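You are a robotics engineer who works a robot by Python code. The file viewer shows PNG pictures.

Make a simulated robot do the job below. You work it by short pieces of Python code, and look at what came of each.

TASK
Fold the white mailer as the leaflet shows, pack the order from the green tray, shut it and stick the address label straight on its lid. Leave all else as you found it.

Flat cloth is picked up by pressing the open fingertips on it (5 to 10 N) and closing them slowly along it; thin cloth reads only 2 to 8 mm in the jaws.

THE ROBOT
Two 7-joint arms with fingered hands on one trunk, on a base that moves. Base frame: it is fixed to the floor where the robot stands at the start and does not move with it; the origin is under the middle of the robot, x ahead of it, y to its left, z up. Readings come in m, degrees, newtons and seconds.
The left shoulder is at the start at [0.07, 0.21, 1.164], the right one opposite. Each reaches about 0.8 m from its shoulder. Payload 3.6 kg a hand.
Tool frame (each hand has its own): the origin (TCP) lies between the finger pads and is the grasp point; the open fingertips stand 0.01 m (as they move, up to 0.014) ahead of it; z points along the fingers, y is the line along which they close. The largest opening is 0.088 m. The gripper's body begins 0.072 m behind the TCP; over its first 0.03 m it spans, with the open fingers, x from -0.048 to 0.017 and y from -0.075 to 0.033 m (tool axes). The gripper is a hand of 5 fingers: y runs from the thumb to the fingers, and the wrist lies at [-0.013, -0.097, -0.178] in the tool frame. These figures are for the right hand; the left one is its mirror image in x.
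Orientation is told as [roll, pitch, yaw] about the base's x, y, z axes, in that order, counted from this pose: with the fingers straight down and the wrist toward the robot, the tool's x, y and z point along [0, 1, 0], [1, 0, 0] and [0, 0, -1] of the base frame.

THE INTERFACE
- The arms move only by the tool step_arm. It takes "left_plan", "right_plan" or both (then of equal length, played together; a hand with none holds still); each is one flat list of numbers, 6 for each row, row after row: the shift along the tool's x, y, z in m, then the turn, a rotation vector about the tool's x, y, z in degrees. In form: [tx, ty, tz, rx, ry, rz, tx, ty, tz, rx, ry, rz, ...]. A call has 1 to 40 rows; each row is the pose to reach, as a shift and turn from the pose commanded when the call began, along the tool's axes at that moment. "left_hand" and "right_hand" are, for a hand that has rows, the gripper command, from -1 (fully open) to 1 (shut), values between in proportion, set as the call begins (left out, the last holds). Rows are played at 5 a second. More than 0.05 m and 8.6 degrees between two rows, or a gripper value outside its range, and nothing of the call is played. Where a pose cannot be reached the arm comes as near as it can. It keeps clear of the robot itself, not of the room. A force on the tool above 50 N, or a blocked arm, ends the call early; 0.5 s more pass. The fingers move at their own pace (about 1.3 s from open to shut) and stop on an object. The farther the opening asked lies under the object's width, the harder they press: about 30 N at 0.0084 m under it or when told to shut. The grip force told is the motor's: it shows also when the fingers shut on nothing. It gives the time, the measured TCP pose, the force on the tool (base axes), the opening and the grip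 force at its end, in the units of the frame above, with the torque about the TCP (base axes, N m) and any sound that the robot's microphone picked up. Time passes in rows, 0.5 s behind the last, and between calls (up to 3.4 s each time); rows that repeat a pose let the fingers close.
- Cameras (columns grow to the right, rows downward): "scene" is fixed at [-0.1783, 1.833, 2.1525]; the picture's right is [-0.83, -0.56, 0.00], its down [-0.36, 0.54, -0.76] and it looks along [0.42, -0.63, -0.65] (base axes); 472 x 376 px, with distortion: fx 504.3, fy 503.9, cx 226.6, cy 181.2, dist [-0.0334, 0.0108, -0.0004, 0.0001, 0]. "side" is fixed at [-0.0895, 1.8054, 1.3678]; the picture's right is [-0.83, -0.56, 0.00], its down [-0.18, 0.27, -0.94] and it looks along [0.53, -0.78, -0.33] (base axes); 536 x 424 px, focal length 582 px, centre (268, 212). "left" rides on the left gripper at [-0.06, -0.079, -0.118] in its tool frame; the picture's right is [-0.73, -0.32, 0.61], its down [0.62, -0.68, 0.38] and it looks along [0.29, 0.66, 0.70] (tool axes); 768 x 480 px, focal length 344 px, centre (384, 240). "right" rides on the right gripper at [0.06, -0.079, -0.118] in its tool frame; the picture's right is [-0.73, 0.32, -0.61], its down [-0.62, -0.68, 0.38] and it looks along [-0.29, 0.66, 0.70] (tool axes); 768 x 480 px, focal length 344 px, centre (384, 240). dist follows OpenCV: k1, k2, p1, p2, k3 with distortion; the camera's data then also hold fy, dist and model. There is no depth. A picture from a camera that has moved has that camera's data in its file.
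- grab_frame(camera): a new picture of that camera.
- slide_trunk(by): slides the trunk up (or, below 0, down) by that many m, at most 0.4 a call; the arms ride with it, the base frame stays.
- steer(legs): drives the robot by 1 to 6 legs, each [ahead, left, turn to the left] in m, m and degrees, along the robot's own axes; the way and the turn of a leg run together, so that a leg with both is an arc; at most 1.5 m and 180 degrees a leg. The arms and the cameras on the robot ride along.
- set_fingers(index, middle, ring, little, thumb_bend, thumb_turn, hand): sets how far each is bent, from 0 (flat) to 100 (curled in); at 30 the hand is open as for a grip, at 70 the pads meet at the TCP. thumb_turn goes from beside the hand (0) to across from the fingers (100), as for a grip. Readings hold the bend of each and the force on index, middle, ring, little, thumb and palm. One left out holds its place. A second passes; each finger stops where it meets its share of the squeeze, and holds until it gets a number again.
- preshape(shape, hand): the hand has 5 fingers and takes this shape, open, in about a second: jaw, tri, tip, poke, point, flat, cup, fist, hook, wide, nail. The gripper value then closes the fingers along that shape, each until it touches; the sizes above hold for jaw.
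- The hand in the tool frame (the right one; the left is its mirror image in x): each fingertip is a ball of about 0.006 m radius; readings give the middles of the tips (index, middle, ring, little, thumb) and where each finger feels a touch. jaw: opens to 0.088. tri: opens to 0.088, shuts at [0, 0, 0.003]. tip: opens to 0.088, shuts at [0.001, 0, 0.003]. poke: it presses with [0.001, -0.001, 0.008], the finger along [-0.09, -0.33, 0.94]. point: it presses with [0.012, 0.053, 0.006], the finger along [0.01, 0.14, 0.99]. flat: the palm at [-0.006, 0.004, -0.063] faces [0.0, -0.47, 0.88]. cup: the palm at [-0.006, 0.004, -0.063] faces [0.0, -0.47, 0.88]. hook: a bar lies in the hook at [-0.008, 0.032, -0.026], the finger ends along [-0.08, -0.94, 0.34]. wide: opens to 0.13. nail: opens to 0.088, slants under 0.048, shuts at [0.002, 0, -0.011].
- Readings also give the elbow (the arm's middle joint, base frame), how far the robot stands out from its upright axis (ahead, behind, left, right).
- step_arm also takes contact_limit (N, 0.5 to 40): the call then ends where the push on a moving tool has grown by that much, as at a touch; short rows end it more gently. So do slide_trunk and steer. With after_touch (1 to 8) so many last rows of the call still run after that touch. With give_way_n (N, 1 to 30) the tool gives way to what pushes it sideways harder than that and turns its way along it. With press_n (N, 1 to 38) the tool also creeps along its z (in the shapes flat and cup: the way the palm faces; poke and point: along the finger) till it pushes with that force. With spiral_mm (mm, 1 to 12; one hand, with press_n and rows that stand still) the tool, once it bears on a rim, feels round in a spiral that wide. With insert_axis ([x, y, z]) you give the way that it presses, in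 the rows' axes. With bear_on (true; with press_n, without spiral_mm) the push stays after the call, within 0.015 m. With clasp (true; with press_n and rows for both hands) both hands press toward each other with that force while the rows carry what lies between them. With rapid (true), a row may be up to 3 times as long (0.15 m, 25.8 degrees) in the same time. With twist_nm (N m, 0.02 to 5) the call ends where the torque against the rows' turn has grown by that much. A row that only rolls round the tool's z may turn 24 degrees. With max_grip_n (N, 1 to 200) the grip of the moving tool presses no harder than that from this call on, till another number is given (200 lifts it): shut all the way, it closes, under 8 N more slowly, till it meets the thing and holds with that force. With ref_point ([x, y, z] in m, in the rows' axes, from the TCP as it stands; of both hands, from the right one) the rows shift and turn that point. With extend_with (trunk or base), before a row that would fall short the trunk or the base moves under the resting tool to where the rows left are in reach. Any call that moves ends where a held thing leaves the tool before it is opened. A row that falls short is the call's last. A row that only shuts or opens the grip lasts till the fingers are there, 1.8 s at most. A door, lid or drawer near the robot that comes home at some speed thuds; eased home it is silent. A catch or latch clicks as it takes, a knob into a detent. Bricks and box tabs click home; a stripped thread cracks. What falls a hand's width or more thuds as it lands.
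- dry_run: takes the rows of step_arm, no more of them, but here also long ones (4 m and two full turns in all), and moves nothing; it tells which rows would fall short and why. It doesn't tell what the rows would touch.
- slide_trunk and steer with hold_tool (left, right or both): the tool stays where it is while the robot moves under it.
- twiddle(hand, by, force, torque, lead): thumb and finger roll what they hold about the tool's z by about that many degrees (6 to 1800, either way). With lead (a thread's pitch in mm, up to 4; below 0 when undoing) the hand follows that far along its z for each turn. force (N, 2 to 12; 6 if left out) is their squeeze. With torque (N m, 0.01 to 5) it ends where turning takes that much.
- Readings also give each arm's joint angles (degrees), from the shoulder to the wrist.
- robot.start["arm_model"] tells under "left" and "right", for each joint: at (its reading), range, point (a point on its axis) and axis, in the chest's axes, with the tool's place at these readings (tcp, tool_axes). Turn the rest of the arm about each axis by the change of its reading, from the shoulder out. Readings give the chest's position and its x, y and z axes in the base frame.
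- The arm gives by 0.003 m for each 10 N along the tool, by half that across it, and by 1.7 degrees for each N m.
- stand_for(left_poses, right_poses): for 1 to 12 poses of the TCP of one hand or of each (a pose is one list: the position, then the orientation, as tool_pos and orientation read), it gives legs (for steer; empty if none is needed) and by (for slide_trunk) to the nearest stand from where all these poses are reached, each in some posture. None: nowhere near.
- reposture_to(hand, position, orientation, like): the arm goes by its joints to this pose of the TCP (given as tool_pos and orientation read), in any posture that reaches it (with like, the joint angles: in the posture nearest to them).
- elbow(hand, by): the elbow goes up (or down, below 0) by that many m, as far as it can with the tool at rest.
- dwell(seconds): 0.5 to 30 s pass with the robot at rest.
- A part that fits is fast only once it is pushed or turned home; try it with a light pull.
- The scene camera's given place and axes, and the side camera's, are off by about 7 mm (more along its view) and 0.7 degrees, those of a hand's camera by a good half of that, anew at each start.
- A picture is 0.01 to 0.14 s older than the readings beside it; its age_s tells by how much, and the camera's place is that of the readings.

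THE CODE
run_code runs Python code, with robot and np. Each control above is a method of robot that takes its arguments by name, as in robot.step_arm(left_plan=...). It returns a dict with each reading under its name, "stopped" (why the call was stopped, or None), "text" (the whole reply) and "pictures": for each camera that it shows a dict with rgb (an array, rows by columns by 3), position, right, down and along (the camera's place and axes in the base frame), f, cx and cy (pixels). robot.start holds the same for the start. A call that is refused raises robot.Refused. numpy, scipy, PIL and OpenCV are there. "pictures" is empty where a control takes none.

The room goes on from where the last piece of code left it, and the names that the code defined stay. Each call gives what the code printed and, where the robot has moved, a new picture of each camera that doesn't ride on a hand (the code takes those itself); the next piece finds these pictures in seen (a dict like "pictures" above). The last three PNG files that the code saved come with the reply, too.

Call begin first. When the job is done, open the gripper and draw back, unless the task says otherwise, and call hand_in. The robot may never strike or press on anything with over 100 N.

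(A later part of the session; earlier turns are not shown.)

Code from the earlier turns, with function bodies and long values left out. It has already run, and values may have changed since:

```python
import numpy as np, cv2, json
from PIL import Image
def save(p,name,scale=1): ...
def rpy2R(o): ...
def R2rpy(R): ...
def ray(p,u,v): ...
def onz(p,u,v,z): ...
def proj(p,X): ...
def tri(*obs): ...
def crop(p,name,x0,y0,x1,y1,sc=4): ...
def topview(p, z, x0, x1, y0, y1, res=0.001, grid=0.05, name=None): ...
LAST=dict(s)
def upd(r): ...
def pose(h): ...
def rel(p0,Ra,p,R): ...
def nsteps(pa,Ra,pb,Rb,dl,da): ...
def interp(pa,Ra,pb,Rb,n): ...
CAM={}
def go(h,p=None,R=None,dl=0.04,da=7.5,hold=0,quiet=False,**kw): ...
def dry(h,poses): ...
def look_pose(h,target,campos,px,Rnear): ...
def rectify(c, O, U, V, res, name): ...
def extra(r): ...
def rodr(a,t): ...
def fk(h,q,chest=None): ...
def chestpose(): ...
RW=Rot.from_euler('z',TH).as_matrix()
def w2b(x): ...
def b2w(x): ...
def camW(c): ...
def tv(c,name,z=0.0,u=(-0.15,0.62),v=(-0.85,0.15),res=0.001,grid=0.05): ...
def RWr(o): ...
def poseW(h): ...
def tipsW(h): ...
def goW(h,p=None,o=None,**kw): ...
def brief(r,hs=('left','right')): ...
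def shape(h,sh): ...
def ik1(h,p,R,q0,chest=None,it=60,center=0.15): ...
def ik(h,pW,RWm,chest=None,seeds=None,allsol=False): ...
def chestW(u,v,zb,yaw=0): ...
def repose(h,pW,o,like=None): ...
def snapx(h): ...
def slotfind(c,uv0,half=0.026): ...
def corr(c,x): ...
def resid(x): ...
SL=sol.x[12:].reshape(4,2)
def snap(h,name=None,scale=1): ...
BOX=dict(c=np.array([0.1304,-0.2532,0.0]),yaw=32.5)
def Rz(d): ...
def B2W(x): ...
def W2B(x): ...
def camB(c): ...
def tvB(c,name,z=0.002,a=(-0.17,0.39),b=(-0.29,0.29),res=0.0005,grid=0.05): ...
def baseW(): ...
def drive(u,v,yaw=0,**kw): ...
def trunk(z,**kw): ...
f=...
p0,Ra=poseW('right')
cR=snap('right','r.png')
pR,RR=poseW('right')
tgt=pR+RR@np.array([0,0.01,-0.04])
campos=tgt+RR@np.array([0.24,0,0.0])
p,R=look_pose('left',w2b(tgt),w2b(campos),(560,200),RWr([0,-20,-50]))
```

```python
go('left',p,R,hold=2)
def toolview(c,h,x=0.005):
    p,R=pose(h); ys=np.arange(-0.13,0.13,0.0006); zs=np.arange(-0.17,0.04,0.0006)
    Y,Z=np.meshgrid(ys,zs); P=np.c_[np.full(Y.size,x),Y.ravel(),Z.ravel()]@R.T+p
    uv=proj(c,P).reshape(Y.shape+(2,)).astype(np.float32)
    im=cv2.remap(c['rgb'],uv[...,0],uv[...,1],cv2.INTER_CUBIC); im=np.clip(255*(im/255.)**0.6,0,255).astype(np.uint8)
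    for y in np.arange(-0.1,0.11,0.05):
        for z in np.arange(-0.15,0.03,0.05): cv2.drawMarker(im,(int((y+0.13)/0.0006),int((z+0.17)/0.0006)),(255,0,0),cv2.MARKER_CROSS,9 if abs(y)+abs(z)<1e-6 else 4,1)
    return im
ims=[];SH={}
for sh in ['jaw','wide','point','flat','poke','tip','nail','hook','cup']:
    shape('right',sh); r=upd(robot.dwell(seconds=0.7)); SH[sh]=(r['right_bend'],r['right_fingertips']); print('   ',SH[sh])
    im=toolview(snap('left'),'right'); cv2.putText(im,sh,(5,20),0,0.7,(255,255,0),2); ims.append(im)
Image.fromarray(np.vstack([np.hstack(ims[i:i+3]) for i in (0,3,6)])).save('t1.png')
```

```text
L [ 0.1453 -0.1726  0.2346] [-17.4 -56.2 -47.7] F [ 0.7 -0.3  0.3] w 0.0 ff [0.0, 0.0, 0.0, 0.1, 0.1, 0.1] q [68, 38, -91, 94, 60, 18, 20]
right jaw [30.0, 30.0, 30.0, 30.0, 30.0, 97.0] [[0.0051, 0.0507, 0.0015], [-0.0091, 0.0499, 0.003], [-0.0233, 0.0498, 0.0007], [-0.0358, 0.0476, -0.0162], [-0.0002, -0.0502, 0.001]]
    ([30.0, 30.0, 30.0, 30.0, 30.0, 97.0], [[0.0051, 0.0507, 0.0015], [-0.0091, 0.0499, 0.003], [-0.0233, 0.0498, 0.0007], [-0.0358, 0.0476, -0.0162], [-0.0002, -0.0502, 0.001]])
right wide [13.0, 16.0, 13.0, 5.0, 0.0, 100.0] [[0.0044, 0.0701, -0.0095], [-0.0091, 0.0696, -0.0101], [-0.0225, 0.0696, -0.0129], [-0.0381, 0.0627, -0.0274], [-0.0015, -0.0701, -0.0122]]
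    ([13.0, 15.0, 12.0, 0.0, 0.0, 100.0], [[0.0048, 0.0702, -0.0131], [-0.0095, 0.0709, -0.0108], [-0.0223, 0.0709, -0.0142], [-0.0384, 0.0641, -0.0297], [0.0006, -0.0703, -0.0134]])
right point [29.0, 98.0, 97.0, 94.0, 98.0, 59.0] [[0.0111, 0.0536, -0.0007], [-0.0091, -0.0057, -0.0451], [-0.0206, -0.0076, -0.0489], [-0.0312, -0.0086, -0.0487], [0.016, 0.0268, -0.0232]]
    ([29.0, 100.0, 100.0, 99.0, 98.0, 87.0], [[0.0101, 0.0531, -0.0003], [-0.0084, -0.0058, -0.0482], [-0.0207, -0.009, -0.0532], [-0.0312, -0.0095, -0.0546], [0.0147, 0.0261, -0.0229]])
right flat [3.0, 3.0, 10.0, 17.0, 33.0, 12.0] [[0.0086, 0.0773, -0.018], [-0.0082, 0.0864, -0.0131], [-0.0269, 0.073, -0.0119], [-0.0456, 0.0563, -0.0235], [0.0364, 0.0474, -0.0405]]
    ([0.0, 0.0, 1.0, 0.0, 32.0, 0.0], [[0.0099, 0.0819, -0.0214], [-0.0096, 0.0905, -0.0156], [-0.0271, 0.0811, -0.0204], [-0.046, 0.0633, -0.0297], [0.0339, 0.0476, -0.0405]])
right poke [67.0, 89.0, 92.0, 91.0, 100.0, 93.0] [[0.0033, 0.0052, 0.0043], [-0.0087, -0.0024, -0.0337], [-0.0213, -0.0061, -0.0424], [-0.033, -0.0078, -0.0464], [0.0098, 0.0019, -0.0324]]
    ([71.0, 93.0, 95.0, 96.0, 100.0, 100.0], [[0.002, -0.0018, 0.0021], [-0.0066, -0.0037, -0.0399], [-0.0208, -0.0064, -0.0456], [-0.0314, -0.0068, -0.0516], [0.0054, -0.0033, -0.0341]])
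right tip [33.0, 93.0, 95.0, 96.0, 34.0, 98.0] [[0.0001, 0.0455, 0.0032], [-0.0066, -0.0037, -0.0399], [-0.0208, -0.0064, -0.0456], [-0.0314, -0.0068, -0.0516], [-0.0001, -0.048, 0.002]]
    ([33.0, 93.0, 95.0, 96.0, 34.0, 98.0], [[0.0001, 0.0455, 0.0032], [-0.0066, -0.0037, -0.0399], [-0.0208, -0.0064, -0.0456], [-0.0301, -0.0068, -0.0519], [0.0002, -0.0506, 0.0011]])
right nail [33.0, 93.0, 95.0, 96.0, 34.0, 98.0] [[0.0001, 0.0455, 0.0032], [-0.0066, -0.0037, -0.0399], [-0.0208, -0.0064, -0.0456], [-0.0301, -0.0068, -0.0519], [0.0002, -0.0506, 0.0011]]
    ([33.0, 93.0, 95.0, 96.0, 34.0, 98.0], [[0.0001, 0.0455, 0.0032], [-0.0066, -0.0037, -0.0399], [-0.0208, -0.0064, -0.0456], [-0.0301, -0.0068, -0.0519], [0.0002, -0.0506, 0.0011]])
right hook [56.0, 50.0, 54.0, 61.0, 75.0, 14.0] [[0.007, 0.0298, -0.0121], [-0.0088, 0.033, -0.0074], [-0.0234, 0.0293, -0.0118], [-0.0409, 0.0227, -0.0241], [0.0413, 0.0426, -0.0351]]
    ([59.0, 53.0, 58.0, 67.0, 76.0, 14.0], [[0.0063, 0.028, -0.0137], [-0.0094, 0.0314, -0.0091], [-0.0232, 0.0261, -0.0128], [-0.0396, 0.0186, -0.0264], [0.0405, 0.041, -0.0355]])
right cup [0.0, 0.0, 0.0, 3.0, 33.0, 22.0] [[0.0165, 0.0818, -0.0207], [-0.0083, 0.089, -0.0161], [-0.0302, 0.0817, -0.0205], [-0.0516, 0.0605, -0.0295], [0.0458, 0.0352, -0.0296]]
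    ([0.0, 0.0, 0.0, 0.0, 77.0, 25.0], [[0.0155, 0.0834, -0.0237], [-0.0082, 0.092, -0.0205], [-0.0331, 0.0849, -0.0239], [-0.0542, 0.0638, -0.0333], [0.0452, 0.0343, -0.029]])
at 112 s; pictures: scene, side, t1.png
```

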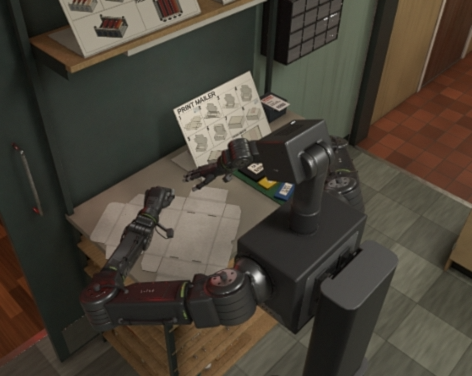

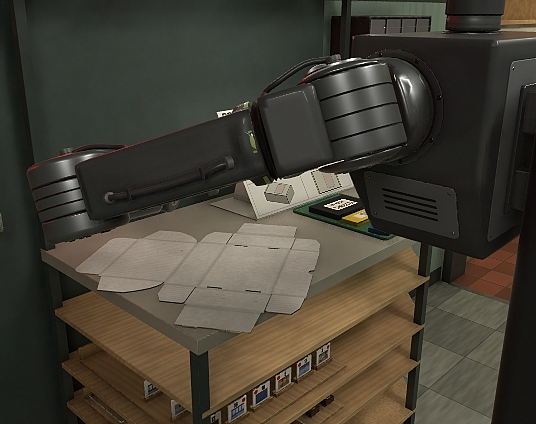

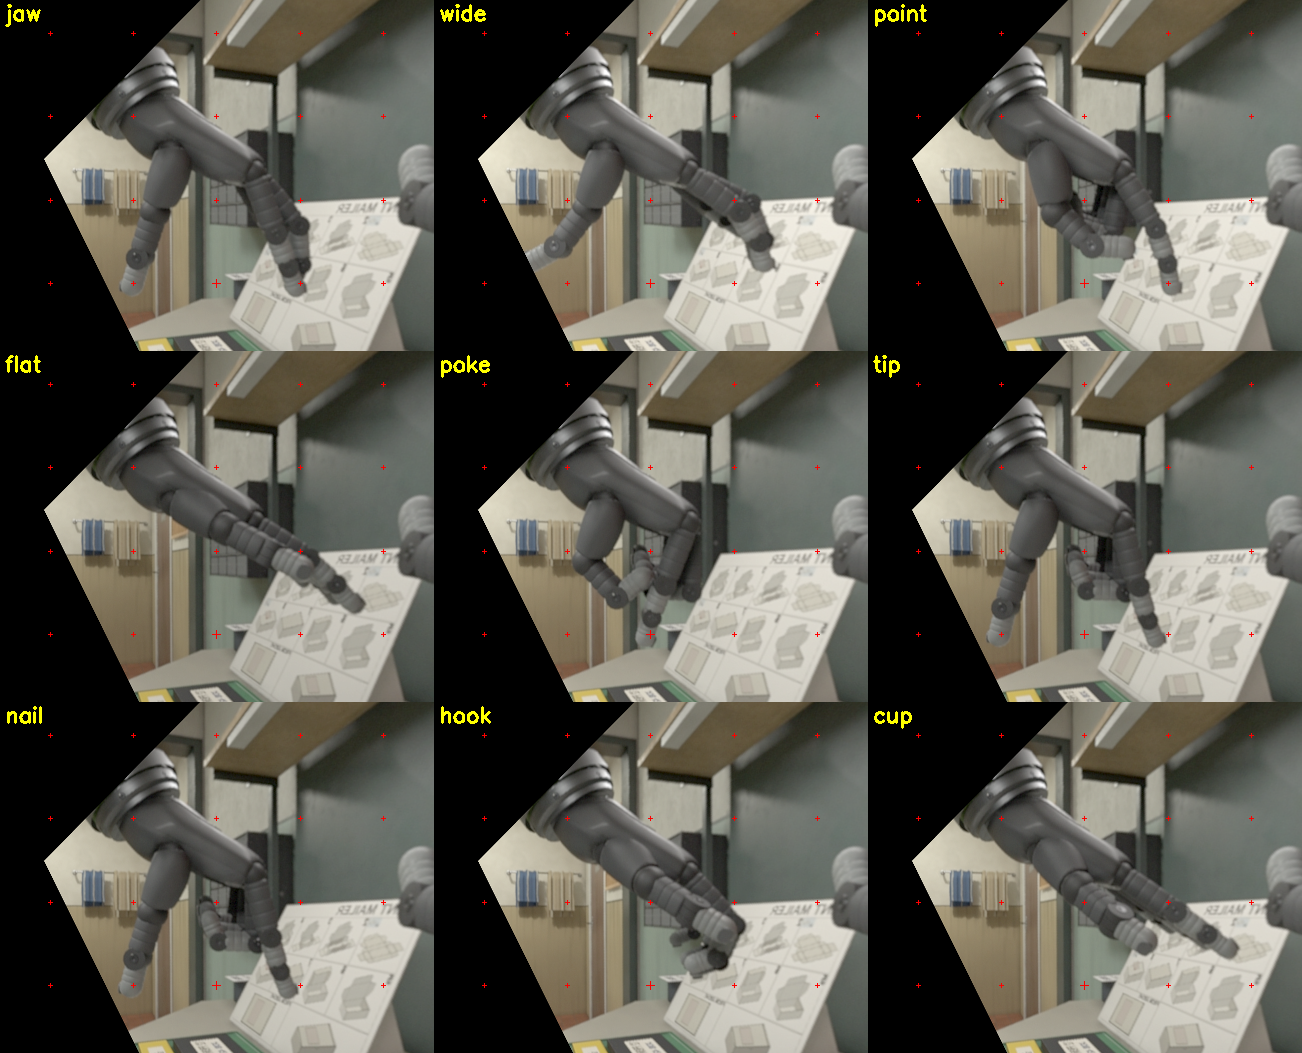

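```python
goW('left',[0.05,0.12,0.25],[0,0,-40])
shape('right','wide')
BOX['c']=np.array([0.127,-0.249,0])
goW('right',B2W([0,-0.02,0.03]),[0,0,80])
r=goW('right',B2W([0,-0.02,-0.012]),dl=0.003,contact_limit=2)
r=goW('right',hold=5,press_n=7); print(tipsW('right')); print([ (k,r[k]) for k in r if 'touch' in k])
p0,Ra=poseW('right')
goW('right',p0+[-0.01,0.03,0],[0,0,74],dl=0.005,da=1.5,press_n=7); print(tipsW('right'))
c=snap('right','r.png'); print([None if (f:=slotfind(c,SL[j]+[-0.01,0.03])) is None else f[0] for j in (0,1)])
```

```text
L [0.0481 0.1238 0.252 ] [ -0.6   0.2 -40. ] F [-1.1 -0.5  0.4] w 0.0 ff [0.0, 0.0, 0.0, 0.0, 0.0, 0.0] q [107, 78, -108, 119, 93, -50, 1]
right wide [12.0, 13.0, 11.0, 0.0, 0.0, 84.0] [[0.0045, 0.0715, -0.0133], [-0.0088, 0.0735, -0.0111], [-0.024, 0.0715, -0.0147], [-0.0412, 0.0649, -0.031], [0.0037, -0.0669, -0.0081]]
R [ 0.1386 -0.2667  0.0314] [-0.3  0.  79.8] F [0.5 0.1 0.2] w 0.1295 ff [0.1, 0.1, 0.0, 0.0, 0.0, 0.0] q [55, 34, -71, 70, 95, -56, -59]
R [ 0.1378 -0.2646 -0.0017] [-0.3  0.  79.7] F [-0.6  0.4  0.4] w 0.1295 ff [0.1, 0.3, 0.0, 0.0, 0.0, 0.1] q [53, 31, -72, 64, 97, -53, -64]
  >> stopped in row 14 (right hand): the force on the tool changed by as much as was asked; the commanded pose now lies on the row's line, as far along as the tool got
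R [ 0.138  -0.2655 -0.0034] [-0.3 -0.6 80. ] F [-0.9 -2.2  7.5] w 0.1295 ff [0.0, 5.6, 0.1, 0.0, 2.0, 0.0] q [53, 31, -71, 63, 97, -53, -65]
[[ 0.1459 -0.1954  0.0092]
 [ 0.1592 -0.1963  0.0096]
 [ 0.1722 -0.1997  0.011 ]
 [ 0.1864 -0.2084  0.0286]
 [ 0.1251 -0.3347  0.0091]]
[('right_touch', [None, [-0.0076, 0.0759, -0.0057], None, None, [-0.0001, -0.0709, -0.0078]])]
R [ 0.1299 -0.2356 -0.0024] [-0.3 -0.3 73.8] F [ 0.7 -3.1  6.2] w 0.1294 ff [0.0, 6.0, 0.1, 0.0, 0.1, 0.1] q [52, 31, -74, 70, 90, -47, -50]
[[ 0.1454 -0.1668  0.0098]
 [ 0.1593 -0.1702  0.0094]
 [ 0.171  -0.1738  0.0116]
 [ 0.1842 -0.184   0.0292]
 [ 0.1096 -0.303   0.0104]]
[array([ 0.1086, -0.13  ,  0.002 ]), None]
at 126 s; pictures: scene, side, r.png
```

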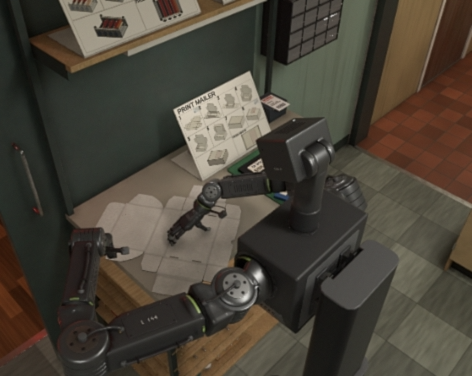

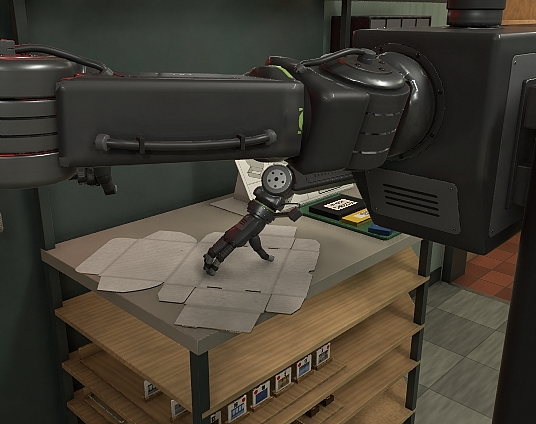

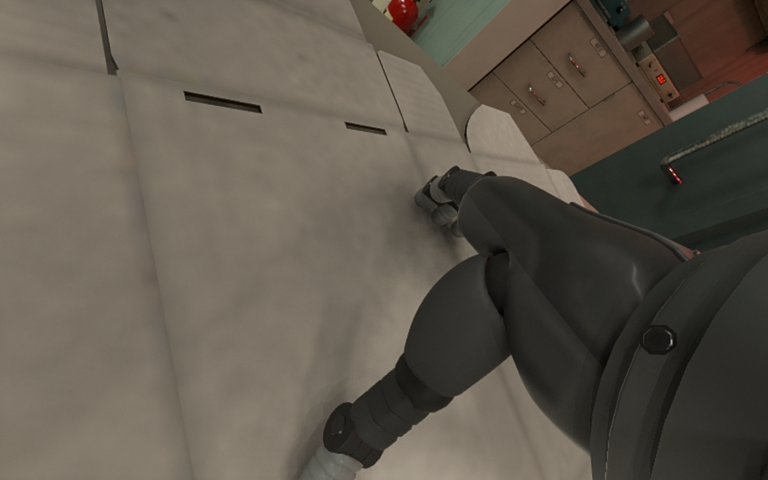

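```python
p0,Ra=poseW('right'); goW('right',p0+[0,0,0.03])
def fingers(h,**kw):
    r=upd(robot.set_fingers(hand=h,**kw)); print(h,r[h+'_bend'],r[h+'_fingertips'],r[h+'_finger forces'],extra(r)); return r
fingers('right',index=0,middle=0,ring=0,little=0)
r=upd(robot.dwell(seconds=0.5)); T=np.array(r['right_fingertips']); print(T)
d=T[1]-T[4]; tilt=np.degrees(np.arctan2(-d[2],d[1])); print(tilt)
```

```text
R [ 0.1273 -0.2325  0.0228] [-0.1  0.6 74. ] F [ 0.1 -0.2 -0.4] w 0.1295 ff [0.1, 0.0, 0.0, 0.0, 0.0, 0.0] q [55, 33, -74, 75, 88, -50, -45]
right [0.0, 5.0, 0.0, 0.0, 0.0, 100.0] [[0.01, 0.0803, -0.0208], [-0.0084, 0.0841, -0.0125], [-0.0266, 0.0821, -0.0205], [-0.0449, 0.0646, -0.0296], [0.0006, -0.0703, -0.0132]] [0.1, 0.0, 0.1, 0.0, 0.1, 0.0] []
[[ 0.01    0.0803 -0.0208]
 [-0.0084  0.0887 -0.0163]
 [-0.0266  0.0821 -0.0205]
 [-0.0449  0.0646 -0.0296]
 [ 0.0006 -0.0703 -0.0132]]
1.1169460121917978
at 128 s; pictures: scene, side
```

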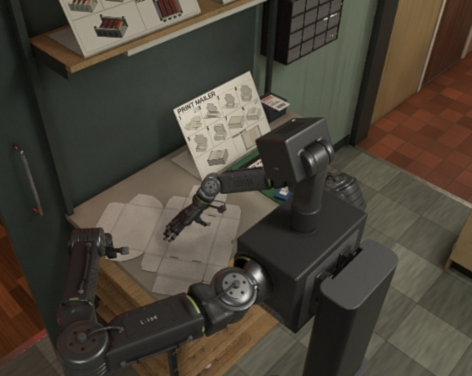

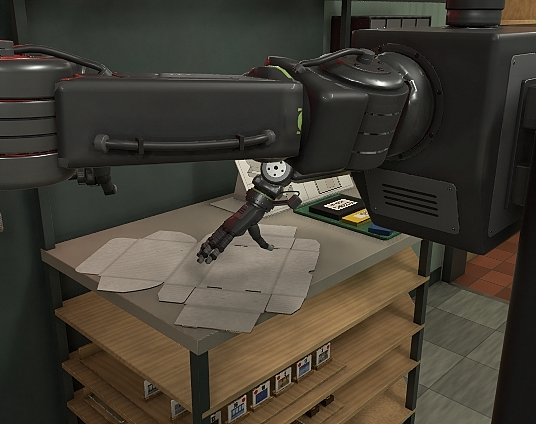

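```python
def touch(h,r=None):
    r=r or LAST; return r.get(h+'_touch')
goW('right',B2W([0,-0.03,0.01]),[0,1.0,84])
r=goW('right',B2W([0,-0.03,-0.015]),dl=0.003,contact_limit=2)
r=goW('right',hold=5,press_n=6); print(touch('right'))
p0,Ra=poseW('right'); o=R2rpy(Ra)
goW('right',p0+[-0.01,0.03,0],[o[0],o[1],o[2]-6],dl=0.005,da=1.5,press_n=6); print(touch('right'))
c=snap('right','r.png'); print([None if (f:=slotfind(c,SL[j]+[-0.01,0.03])) is None else f[0] for j in (0,1)])
```

```text
R [ 0.1419 -0.274   0.0105] [ 0.   0.6 84.2] F [0.5 0.5 0. ] w 0.1368 ff [0.1, 0.0, 0.0, 0.1, 0.0, 0.1] q [55, 31, -70, 61, 98, -59, -69]
R [ 0.144  -0.2756 -0.0052] [ 0.2  0.8 84.1] F [-0.4  1.   1. ] w 0.1373 ff [0.0, 0.0, 0.0, 0.0, 1.1, 0.0] q [54, 29, -70, 57, 98, -58, -72]
  >> stopped in row 8 (right hand): the force on the tool changed by as much as was asked; the commanded pose now lies on the row's line, as far along as the tool got
R [ 0.1447 -0.2743 -0.0082] [ 0.2  1.2 84. ] F [ 0.3 -0.6  5.4] w 0.1377 ff [0.1, 1.1, 0.0, 0.0, 4.3, 0.0] q [54, 28, -70, 57, 98, -58, -72]
[None, [-0.0092, 0.0894, -0.0121], None, None, [0.0013, -0.0704, -0.0089]]
R [ 0.1405 -0.2611 -0.006 ] [ 0.1  1.7 81.3] F [-0.3  1.1  2.1] w 0.1379 ff [0.0, 0.3, 0.0, 0.1, 1.3, 0.0] q [53, 29, -70, 61, 95, -56, -65]
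  >> stopped in row 5 (right hand): the held thing left the tool; the commanded pose is now the measured one
[None, [-0.0093, 0.0909, -0.0132], None, None, [-0.0005, -0.0715, -0.0082]]
[array([ 0.1094, -0.1311,  0.002 ]), None]
at 135 s; pictures: scene, side, r.png
```

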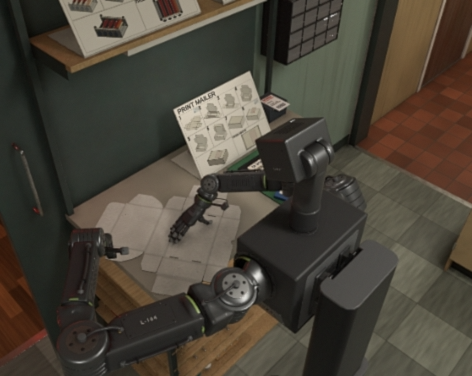

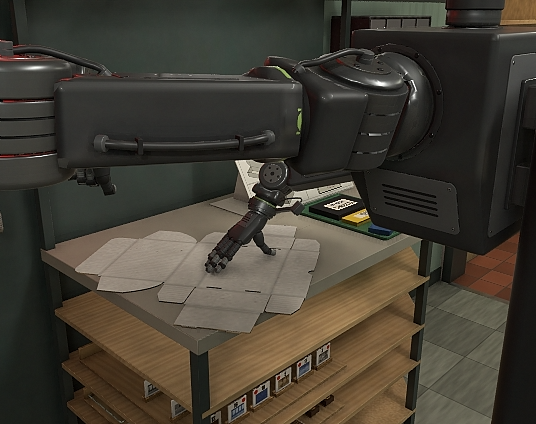

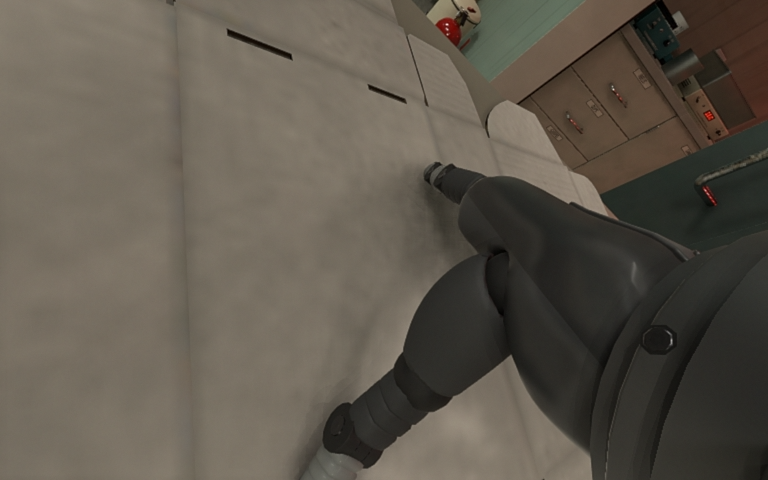

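```python
p0,Ra=poseW('right'); goW('right',p0+[0,0,0.03])
goW('right',[0.08,-0.42,0.16],[0,0,45],hold=2)
SLB=np.array([[0.0395,0.11],[-0.0395,0.11],[0.0395,-0.11],[-0.0395,-0.11]])
def fitbox(cams,tol=0.02,setit=True):
    P=[];Q=[]
    for c in cams:
        for j in range(4):
            g=B2W(np.r_[SLB[j],0])[:2]; f=slotfind(c,g)
            if f is not None and np.linalg.norm(f[0][:2]-g)<tol: P.append(SLB[j]);Q.append(f[0][:2])
    P=np.array(P);Q=np.array(Q); pm,qm=P.mean(0),Q.mean(0); H=(P-pm).T@(Q-qm)
    a=np.degrees(np.arctan2(H[0,1]-H[1,0],H[0,0]+H[1,1])); c=qm-Rz(a)[:2,:2]@pm
    e=np.linalg.norm(P@Rz(a)[:2,:2].T+c-Q,axis=1)
    print('box',c,round(a,2),'n',len(P),'err',e)
    if setit: BOX['c']=np.r_[c,0]; BOX['yaw']=a
c=snap('right','r.png'); fitbox([c])
```

```text
R [ 0.1409 -0.2631  0.0119] [ 0.1  1.4 81.3] F [-0.8  0.4 -0.1] w 0.1375 ff [0.1, 0.0, 0.1, 0.0, 0.0, 0.0] q [54, 31, -70, 65, 94, -57, -62]
  >> stopped in row 1 (right hand): the held thing left the tool; the commanded pose is now the measured one
R [ 0.0797 -0.4196  0.158 ] [-0.3 -0.3 44.9] F [0.8 0.3 0.5] w 0.1375 ff [0.1, 0.0, 0.1, 0.0, 0.0, 0.0] q [54, 72, -63, 108, 86, -49, -14]
box [ 0.1295 -0.2482] 32.16 n 4 err [0.0004 0.0002 0.0001 0.0003]
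at 138 s; pictures: scene, side, r.png
```

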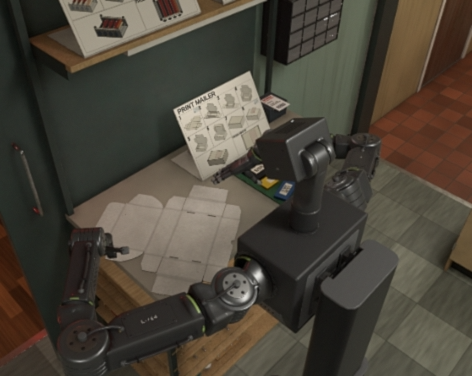

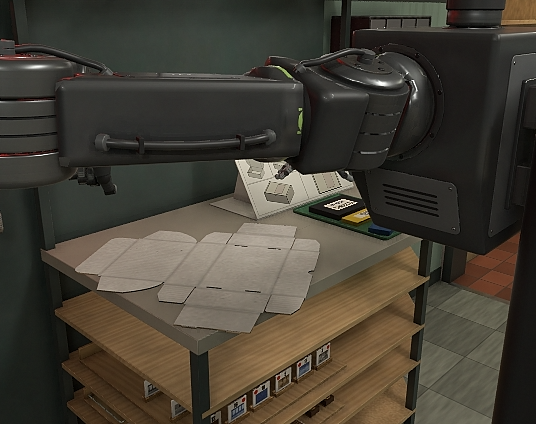

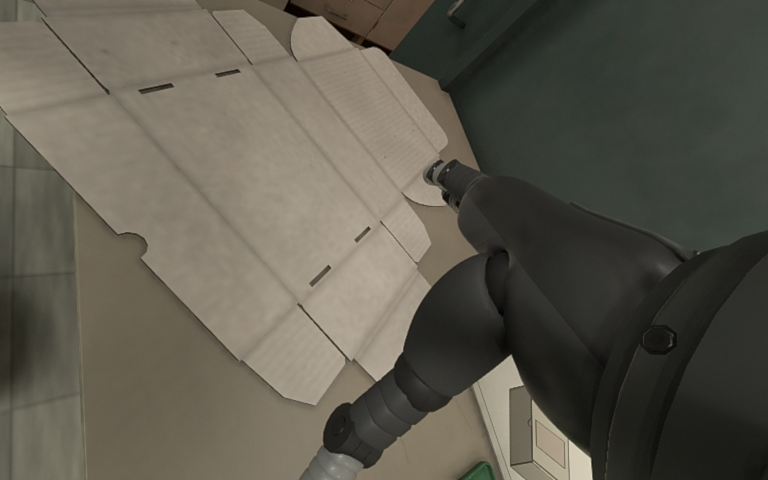

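```python
shape('right','flat')
def tcp_for(tip,Rm,loc): return np.array(tip,float)-Rm@np.array(loc,float)
MID=[-0.0096,0.0905,-0.0156]
Rm=rpy2R([0,-14,55])
goW('right',tcp_for(B2W([0.02,-0.02,0.03]),Rm,MID),Rm)
r=goW('right',tcp_for(B2W([0.02,-0.02,0.0]),Rm,MID),Rm,dl=0.003,contact_limit=2)
r=goW('right',hold=5,press_n=5); print(touch('right'),tipsW('right'))
p0,Ra=poseW('right')
r=goW('right',p0+[-0.02,0.02,0],dl=0.003,press_n=5); print(touch('right'),r['right_fingertips'])
c=snap('right','r.png'); fitbox([c],tol=0.03,setit=False)
```

```text
right flat [0.0, 3.0, 0.0, 2.0, 32.0, 9.0] [[0.0096, 0.0813, -0.0196], [-0.0093, 0.0837, -0.0116], [-0.0266, 0.0821, -0.0205], [-0.0443, 0.0621, -0.0276], [0.0463, 0.0408, -0.0394]]
R [ 0.1018 -0.3181 -0.0056] [  0.1 -13.6  54.9] F [-0.1  0.1 -1.3] w 0.0 ff [0.1, 0.0, 0.0, 0.0, 0.0, 0.0] q [38, 50, -66, 86, 97, -26, -48]
R [ 0.1013 -0.3182 -0.0284] [  0.1 -14.2  54.9] F [ 0.1 -0.5  0.6] w 0.0 ff [0.1, 0.3, 0.0, 0.0, 0.0, 0.0] q [35, 48, -64, 82, 101, -26, -56]
  >> stopped in row 11 (right hand): the force on the tool changed by as much as was asked; the commanded pose now lies on the row's line, as far along as the tool got
R [ 0.0999 -0.3199 -0.0327] [  0.1 -14.3  54.9] F [-1.1  0.2  2.1] w 0.0 ff [0.4, 0.0, 0.6, 0.0, 0.0, 0.0] q [34, 47, -63, 81, 101, -26, -57]
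[[0.0095, 0.0799, -0.0161], None, [-0.0266, 0.0803, -0.0157], None, None] [[ 0.1338 -0.2551  0.007 ]
 [ 0.1539 -0.2573  0.0095]
 [ 0.1645 -0.2743  0.0074]
 [ 0.1666 -0.3025  0.0082]
 [ 0.0926 -0.2709  0.0168]]
R [ 0.0803 -0.2999 -0.0327] [  0.2 -14.8  54.7] F [ 1.7 -1.7  5.4] w 0.0 ff [0.4, 4.0, 0.7, 0.1, 0.0, 0.0] q [33, 48, -66, 86, 95, -21, -49]
[[0.01, 0.0802, -0.0162], [-0.009, 0.0892, -0.0147], [-0.0265, 0.0797, -0.0163], None, None] [[0.0111, 0.0819, -0.0211], [-0.0086, 0.0899, -0.0178], [-0.0277, 0.0813, -0.0206], [-0.0457, 0.0626, -0.028], [0.0342, 0.047, -0.039]]
box [ 0.138  -0.2536] 35.95 n 2 err [0.0079 0.0079]
at 148 s; pictures: scene, side, r.png
```

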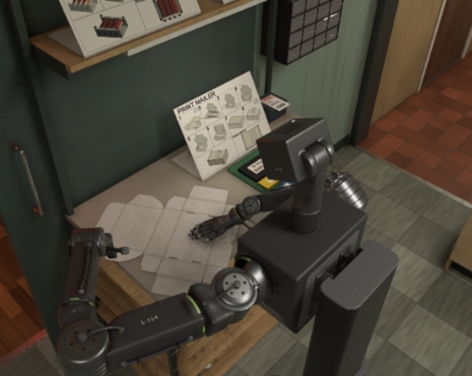

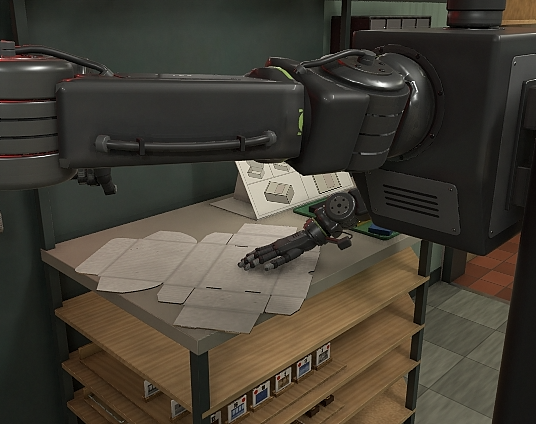

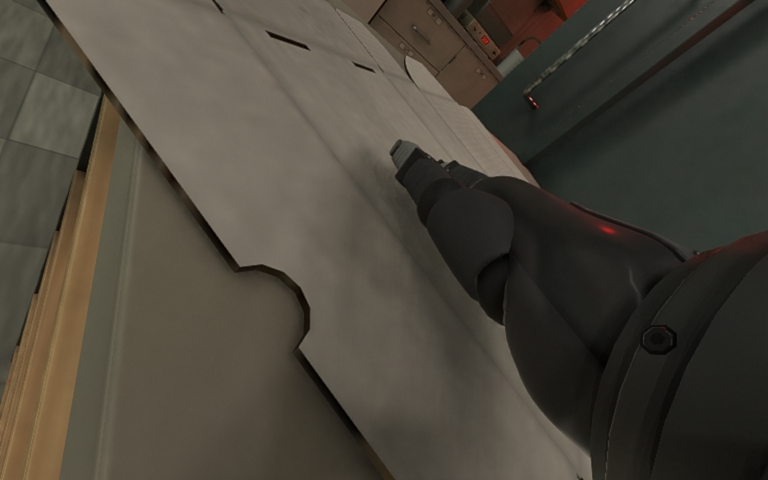

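```python
p0,Ra=poseW('right'); goW('right',p0+[0,0,0.05])
ANG=dict(F=0,K=0,FL=0,FR=0,KL=0,KR=0,L=0,R=0,L1=0,R1=0,L2=0,R2=0,lid=0,tuck=0,WL=0,WR=0)
def hingeT(pt,ax,deg):
    T=np.eye(4); Rm=rodr(np.array(ax,float),np.radians(deg)); T[:3,:3]=Rm; T[:3,3]=np.array(pt)-Rm@np.array(pt); return T
ZH=0.002
def panels(A=None):
    A={**ANG,**(A or {})}; P={}; I=np.eye(4)
    def add(n,T,pts): 
        X=np.c_[np.array(pts,float),np.full(len(pts),ZH),np.ones(len(pts))]; P[n]=(T,(X@T.T)[:,:3])
    add('base',I,[(-.075,-.116),(.075,-.116),(.075,.116),(-.075,.116)])
    TF=hingeT([-.075,0,ZH],[0,1,0],A['F']); add('F',TF,[(-.075,-.113),(-.144,-.113),(-.144,-.011),(-.133,0),(-.144,.011),(-.144,.113),(-.075,.113)])
    TK=hingeT([.075,0,ZH],[0,-1,0],A['K']); add('K',TK,[(.075,-.113),(.144,-.113),(.144,.113),(.075,.113)])
    TL=TK@hingeT([.144,0,ZH],[0,-1,0],A['lid']); add('lid',TL,[(.144,-.105),(.288,-.105),(.288,.105),(.144,.105)])
    add('tuck',TL@hingeT([.288,0,ZH],[0,-1,0],A['tuck']),[(.288,-.1),(.333,-.1),(.346,-.094),(.352,-.08),(.352,.08),(.346,.094),(.333,.1),(.288,.1)])
    for sg,n in((1,'L'),(-1,'R')):
        ax=[sg,0,0]
        add('F'+n,TF@hingeT([0,sg*.113,ZH],ax,A['F'+n]),[(-.078,sg*.113),(-.078,sg*.183),(-.126,sg*.183),(-.139,sg*.159),(-.142,sg*.113)])
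        add('K'+n,TK@hingeT([0,sg*.113,ZH],ax,A['K'+n]),[(.078,sg*.113),(.078,sg*.183),(.126,sg*.183),(.139,sg*.159),(.142,sg*.113)])
        add('W'+n,TL@hingeT([0,sg*.105,ZH],ax,A['W'+n]),[(.146,sg*.105),(.152,sg*.125),(.175,sg*.147),(.207,sg*.166),(.262,sg*.166),(.281,sg*.105)])
        T=hingeT([0,sg*.116,ZH],ax,A[n]); add(n,T,[(-.075,sg*.116),(-.075,sg*.186),(.075,sg*.186),(.075,sg*.116)])
        T=T@hingeT([0,sg*.186,ZH],ax,A[n+'1'])@hingeT([0,sg*.193,ZH],ax,A[n+'2']); add(n+'2',T,[(-.071,sg*.193),(-.068,sg*.26),(.068,sg*.26),(.071,sg*.193)])
    return P
def overlay(c,name=None,A=None,sc=2,gam=0.8,only=None,pts=None,box=None):
    im=np.clip(255*(c['rgb']/255.)**gam,0,255).astype(np.uint8); im=cv2.resize(im,None,fx=sc,fy=sc,interpolation=cv2.INTER_CUBIC); cb=camB(c)
    for n,(T,X) in panels(A).items():
        if only and n not in only: continue
        if (((X-cb['position'])@cb['along'])<0.01).any(): continue
        uv=(proj(cb,X)+0.0)*sc; cv2.polylines(im,[np.round(uv*8).astype(np.int32)],True,(0,255,0),1,cv2.LINE_AA,3)
    if pts is not None:
        for q in proj(cb,np.array(pts))*sc: cv2.circle(im,(int(q[0]),int(q[1])),4,(255,0,0),1)
    if box: im=im[int(box[1]*sc):int(box[3]*sc),int(box[0]*sc):int(box[2]*sc)]
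    if name: Image.fromarray(im).save(name)
    return im
def RB(o): return Rz(BOX['yaw'])@rpy2R(o)
def tipsB(h): return W2B(tipsW(h))
goW('right',[0.05,-0.42,0.16],[0,0,45],hold=2)
c=snap('right'); fitbox([c]); overlay(c,'r.png')
PT={'right':np.array([0.0101,0.0531,-0.0003]),'left':np.array([-0.0101,0.0531,-0.0003])}
MIDF={'right':np.array([-0.0096,0.0905,-0.0156]),'left':np.array([0.0096,0.0905,-0.0156])}
for st in [(-0.42,-0.14,1.27),(-0.50,-0.25,1.25),(-0.52,-0.2,1.2),(-0.5,-0.3,1.2)]:
    ch=chestW(*st); print(st)
    Rm=RB([0,0,-90]); print(' L',ik('left',tcp_for(B2W([0.02,0.03,0.009]),Rm,PT['left']),Rm,ch,seeds=[[50,50,-70,80,80,-40,0]]))
    Rm=RB([0,-28,15])
    for tip in ([-0.135,0.1,-0.02],[-0.06,0.1,0.05]): print(' R',ik('right',tcp_for(B2W(tip),Rm,MIDF['right']),Rm,ch,seeds=[[30,40,-60,100,40,-20,0]]))
```

```text
R [ 0.081  -0.301   0.0149] [  0.  -14.   55.1] F [0.  0.4 0.1] w 0.0 ff [0.0, 0.1, 0.0, 0.0, 0.0, 0.1] q [38, 53, -67, 95, 86, -24, -35]
R [ 0.0464 -0.4183  0.1562] [ 0.1 -0.1 45. ] F [-0.6  0.3 -0.4] w 0.0 ff [0.0, 0.1, 0.0, 0.0, 0.0, 0.0] q [48, 77, -60, 114, 85, -48, -12]
box [ 0.1254 -0.2479] 31.99 n 4 err [0.0007 0.0006 0.0006 0.0007]
(-0.42, -0.14, 1.27)
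 L (np.float64(41.7), [59, 21, -87, 78, 62, -39, 2], array([-0.1 ,  0.16,  0.27]))
 R (np.float64(40.7), [-12, 51, -46, 103, 23, 7, 4], array([-0.38, -0.57,  0.21]))
 R (np.float64(31.3), [-1, 49, -46, 113, 24, -10, 10], array([-0.33, -0.57,  0.2 ]))
(-0.5, -0.25, 1.25)
 L (np.float64(38.6), [62, 26, -80, 62, 89, -42, -33], array([-0.18,  0.07,  0.27]))
 R (np.float64(45.0), [3, 33, -50, 99, 18, -11, 6], array([-0.4 , -0.61,  0.13]))
 R (np.float64(42.5), [17, 29, -53, 101, 21, -24, 11], array([-0.33, -0.59,  0.14]))
(-0.52, -0.2, 1.2)
 L (np.float64(35.5), [69, 20, -82, 59, 89, -46, -27], array([-0.17,  0.09,  0.25]))
 R (np.float64(36.5), [8, 45, -51, 108, 27, -12, 8], array([-0.4 , -0.61,  0.12]))
 R (np.float64(35.8), [23, 40, -53, 108, 32, -25, 11], array([-0.34, -0.59,  0.13]))
(-0.5, -0.3, 1.2)
 L (np.float64(34.6), [67, 35, -81, 69, 94, -46, -33], array([-0.19,  0.06,  0.25]))
 R (np.float64(36.5), [4, 28, -50, 108, 10, -24, 12], array([-0.39, -0.64,  0.07]))
 R (np.float64(37.5), [21, 23, -54, 107, 15, -35, 17], array([-0.31, -0.61,  0.08]))
at 151 s; pictures: scene, side, r.png
```

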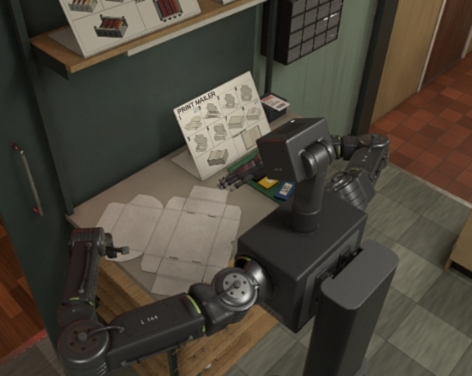

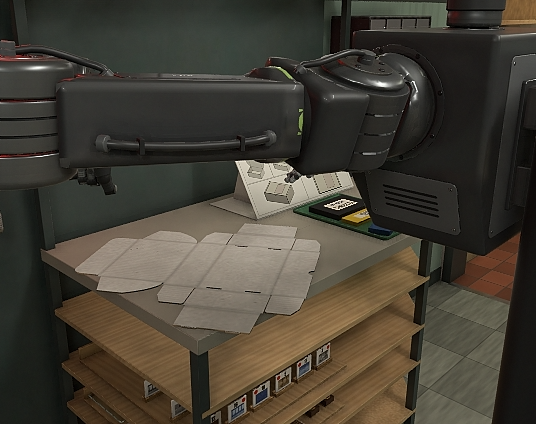

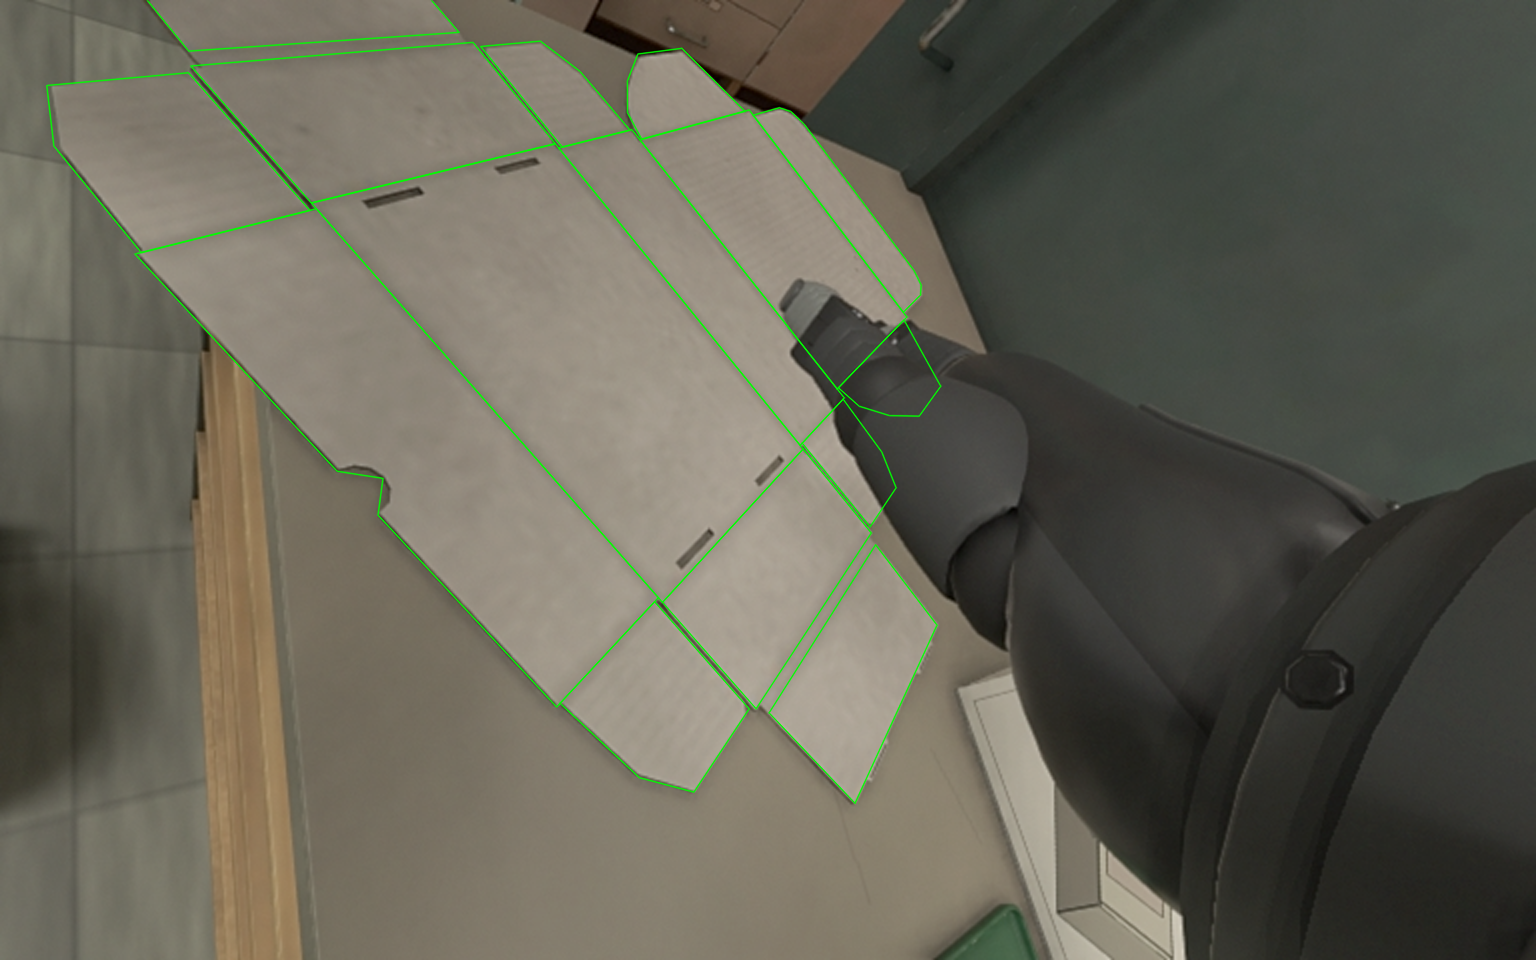

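```python
def tipgo(h,tipB,Rm,loc,**kw): return goW(h,tcp_for(B2W(tipB),Rm,loc),Rm,**kw)
def hold_down(h,ab,Rm,n=10,z=0.003,above=0.03):
    loc=np.array(LAST[h+'_fingertips'][0])
    tipgo(h,[ab[0],ab[1],z+0.006+above],Rm,loc,quiet=True)
    tipgo(h,[ab[0],ab[1],z+0.006+0.008],Rm,loc,quiet=True,dl=0.015)
    r=tipgo(h,[ab[0],ab[1],z-0.002],Rm,loc,dl=0.003,contact_limit=2,quiet=True)
    r=goW(h,hold=5,press_n=n,bear_on=True); print('holder tip',tipsB(h)[0]); return r
shape('left','point'); upd(robot.dwell(seconds=0.5))
Rr=RB([0,-28,15])
tipgo('right',[-0.2,0.06,0.10],Rr,MIDF['right'])
Rl=RB([0,0,-90])
tipgo('left',[-0.005,0.08,0.12],Rl,PT['left'])
hold_down('left',[-0.005,0.08],Rl,n=10)
tipgo('right',[-0.18,0.10,0.02],Rr,MIDF['right'])
tipgo('right',[-0.18,0.10,-0.025],Rr,MIDF['right'])
print(tipsW('right')); c=snap('right'); overlay(c,'r.png',sc=1.3); c=snap('left'); overlay(c,'l.png',sc=1.3);
```

```text
left point [26.0, 97.0, 96.0, 95.0, 100.0, 56.0] [[-0.0127, 0.0557, -0.0013], [0.0073, -0.0073, -0.0445], [0.02, -0.0094, -0.0471], [0.0321, -0.0086, -0.0502], [-0.0157, 0.0294, -0.0232]]
R [-0.1303 -0.3543  0.0467] [ -0.  -27.9  47.1] F [-0.9 -0.2  0.1] w 0.0 ff [0.0, 0.0, 0.0, 0.0, 0.0, 0.0] q [-52, 73, -7, 128, 45, 10, -8]
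L [ 0.0596 -0.1312  0.1204] [  0.   -0.1 -58. ] F [-0.2 -1.  -0.4] w 0.0 ff [0.0, 0.0, 0.0, 0.0, 0.0, 0.0] q [87, 33, -109, 107, 63, -36, 29]
L [ 0.0627 -0.1328  0.0064] [ -0.   -0.8 -58.1] F [-2.2  2.3  9. ] w 0.0807 ff [8.6, 0.0, 0.1, 0.0, 0.1, 0.0] q [73, 28, -112, 93, 52, -26, 29]
holder tip [-0.0048  0.0778  0.0064]
R [-0.1353 -0.3044 -0.0401] [ -0.1 -28.   47.1] F [ 0.2 -0.3 -0.5] w 0.0 ff [0.0, 0.1, 0.0, 0.0, 0.0, 0.1] q [-26, 57, -36, 114, 35, 8, -10]
R [-0.1378 -0.3067 -0.0791] [ -0.2 -28.   47.1] F [-0.2  0.2  0.4] w 0.0 ff [0.0, 0.1, 0.0, 0.0, 0.1, 0.0] q [-20, 55, -44, 104, 32, 13, -7]
[[-0.1026 -0.2534 -0.0232]
 [-0.0826 -0.2607 -0.0231]
 [-0.0741 -0.2788 -0.0206]
 [-0.0767 -0.3064 -0.0262]
 [-0.1472 -0.2663 -0.0227]]
at 167 s; pictures: scene, side, r.png, l.png
```

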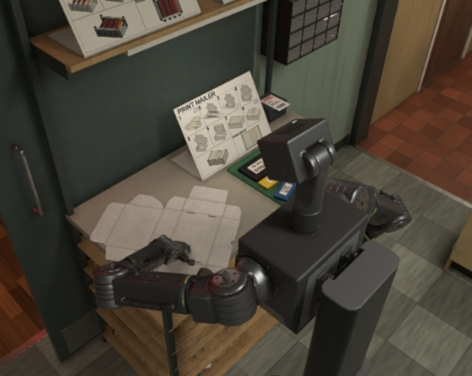

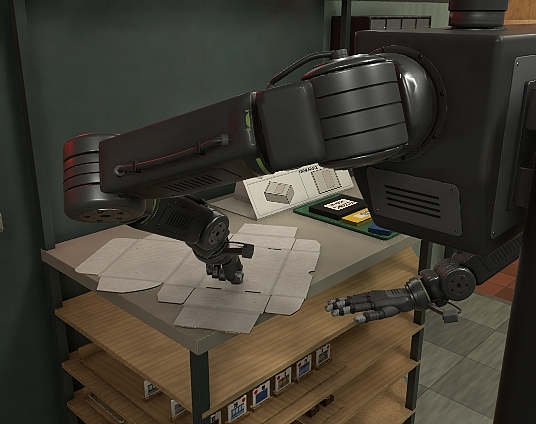

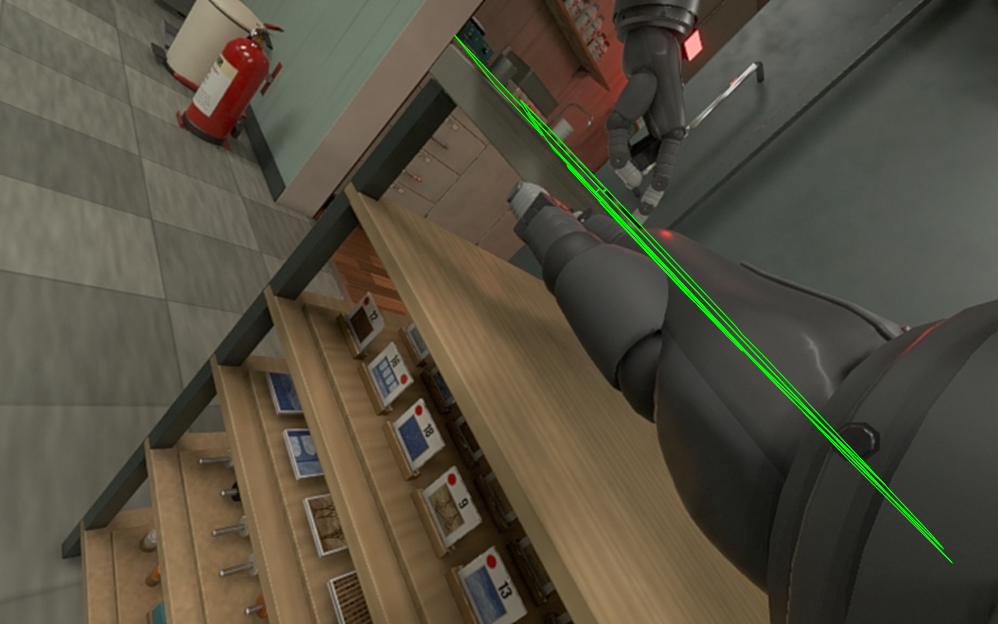

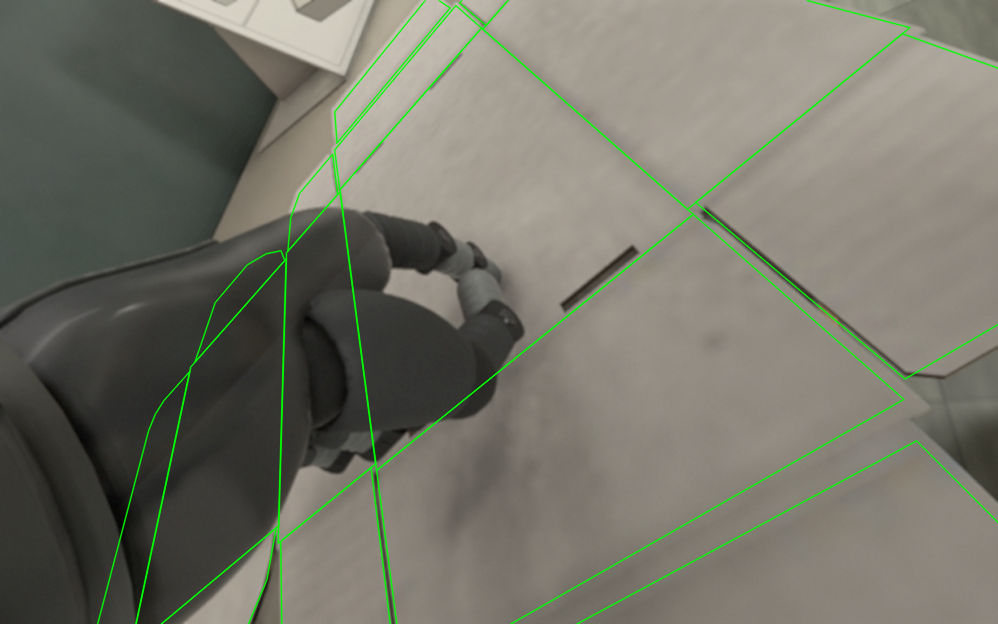

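```python
def path(h,poses,hold=0,quiet=False,**kw):
    p0,Ra=pose(h); rows=[]; pa,Rp=p0,Ra
    for pW,Rm in poses:
        pb,Rb=w2b(pW),RW@Rm
        for a,b in interp(pa,Rp,pb,Rb,nsteps(pa,Rp,pb,Rb,0.045,8)): rows.append(rel(p0,Ra,a,b))
        pa,Rp=pb,Rb
    rows+=[rows[-1]]*hold
    assert len(rows)<=40,len(rows)
    r=upd(robot.step_arm(**{h+'_plan':[float(x) for x in np.ravel(rows)]},**kw))
    if not quiet: brief(r,(h,))
    return r
def tippath(h,tips,Rm,loc,**kw): return path(h,[(tcp_for(B2W(t),Rm,loc),Rm) for t in tips],**kw)
def arcF(th,r,b,off=0.007):
    t=np.radians(th); return np.array([-0.075-r*np.cos(t)-off*np.sin(t),b,ZH+r*np.sin(t)-off*np.cos(t)])
Rr=RB([0,-28,5])
tipgo('right',[-0.16,0.10,-0.022],Rr,MIDF['right'])
tipgo('right',[-0.133,0.10,-0.022],Rr,MIDF['right'],dl=0.007,contact_limit=3); print(tipsW('right'))
r=tippath('right',[arcF(t,0.058,0.10) for t in np.arange(-10,51,5)],Rr,MIDF['right'],contact_limit=12,hold=2); brief(r,('left',)); print(tipsB('right'),touch('right'))
c=snap('right'); overlay(c,'r.png',dict(F=50),sc=1.3);
```

```text
R [-0.1247 -0.2835 -0.077 ] [  0.4 -27.9  36.8] F [ 0.2 -0.1  0.7] w 0.0 ff [0.0, 0.0, 0.0, 0.0, 0.0, 0.0] q [-30, 40, -29, 107, 33, 4, -16]
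R [-0.1066 -0.2694 -0.0776] [ -0.3 -28.   37.1] F [-0.   0.1  0.1] w 0.0 ff [0.0, 0.1, 0.0, 0.0, 0.0, 0.0] q [-27, 37, -29, 106, 32, 1, -17]
[[-0.0627 -0.223  -0.0217]
 [-0.0443 -0.2337 -0.0216]
 [-0.0391 -0.253  -0.0191]
 [-0.0464 -0.2797 -0.0246]
 [-0.1088 -0.2279 -0.0213]]
R [-0.0928 -0.2604 -0.0164] [  0.5 -27.5  36.6] F [-1.9 -1.4 -5.4] w 0.0 ff [0.1, 5.1, 0.1, 0.0, 0.1, 0.0] q [-31, 35, -21, 120, 31, -13, -15]
L [ 0.0632 -0.1338  0.0068] [ -0.1  -1.2 -58. ] F [ 0.4  2.  11.8] w 0.0 ff [11.4, 0.0, 0.1, 0.0, 0.0, 0.0] q [72, 28, -111, 93, 51, -26, 29]
[[-0.1292  0.1203  0.0391]
 [-0.1193  0.1015  0.0389]
 [-0.1259  0.0821  0.039 ]
 [-0.1458  0.0612  0.0368]
 [-0.1709  0.1407  0.0402]] [None, [-0.0129, 0.0957, -0.0145], None, None, None]
at 173 s; pictures: scene, side, r.png
```

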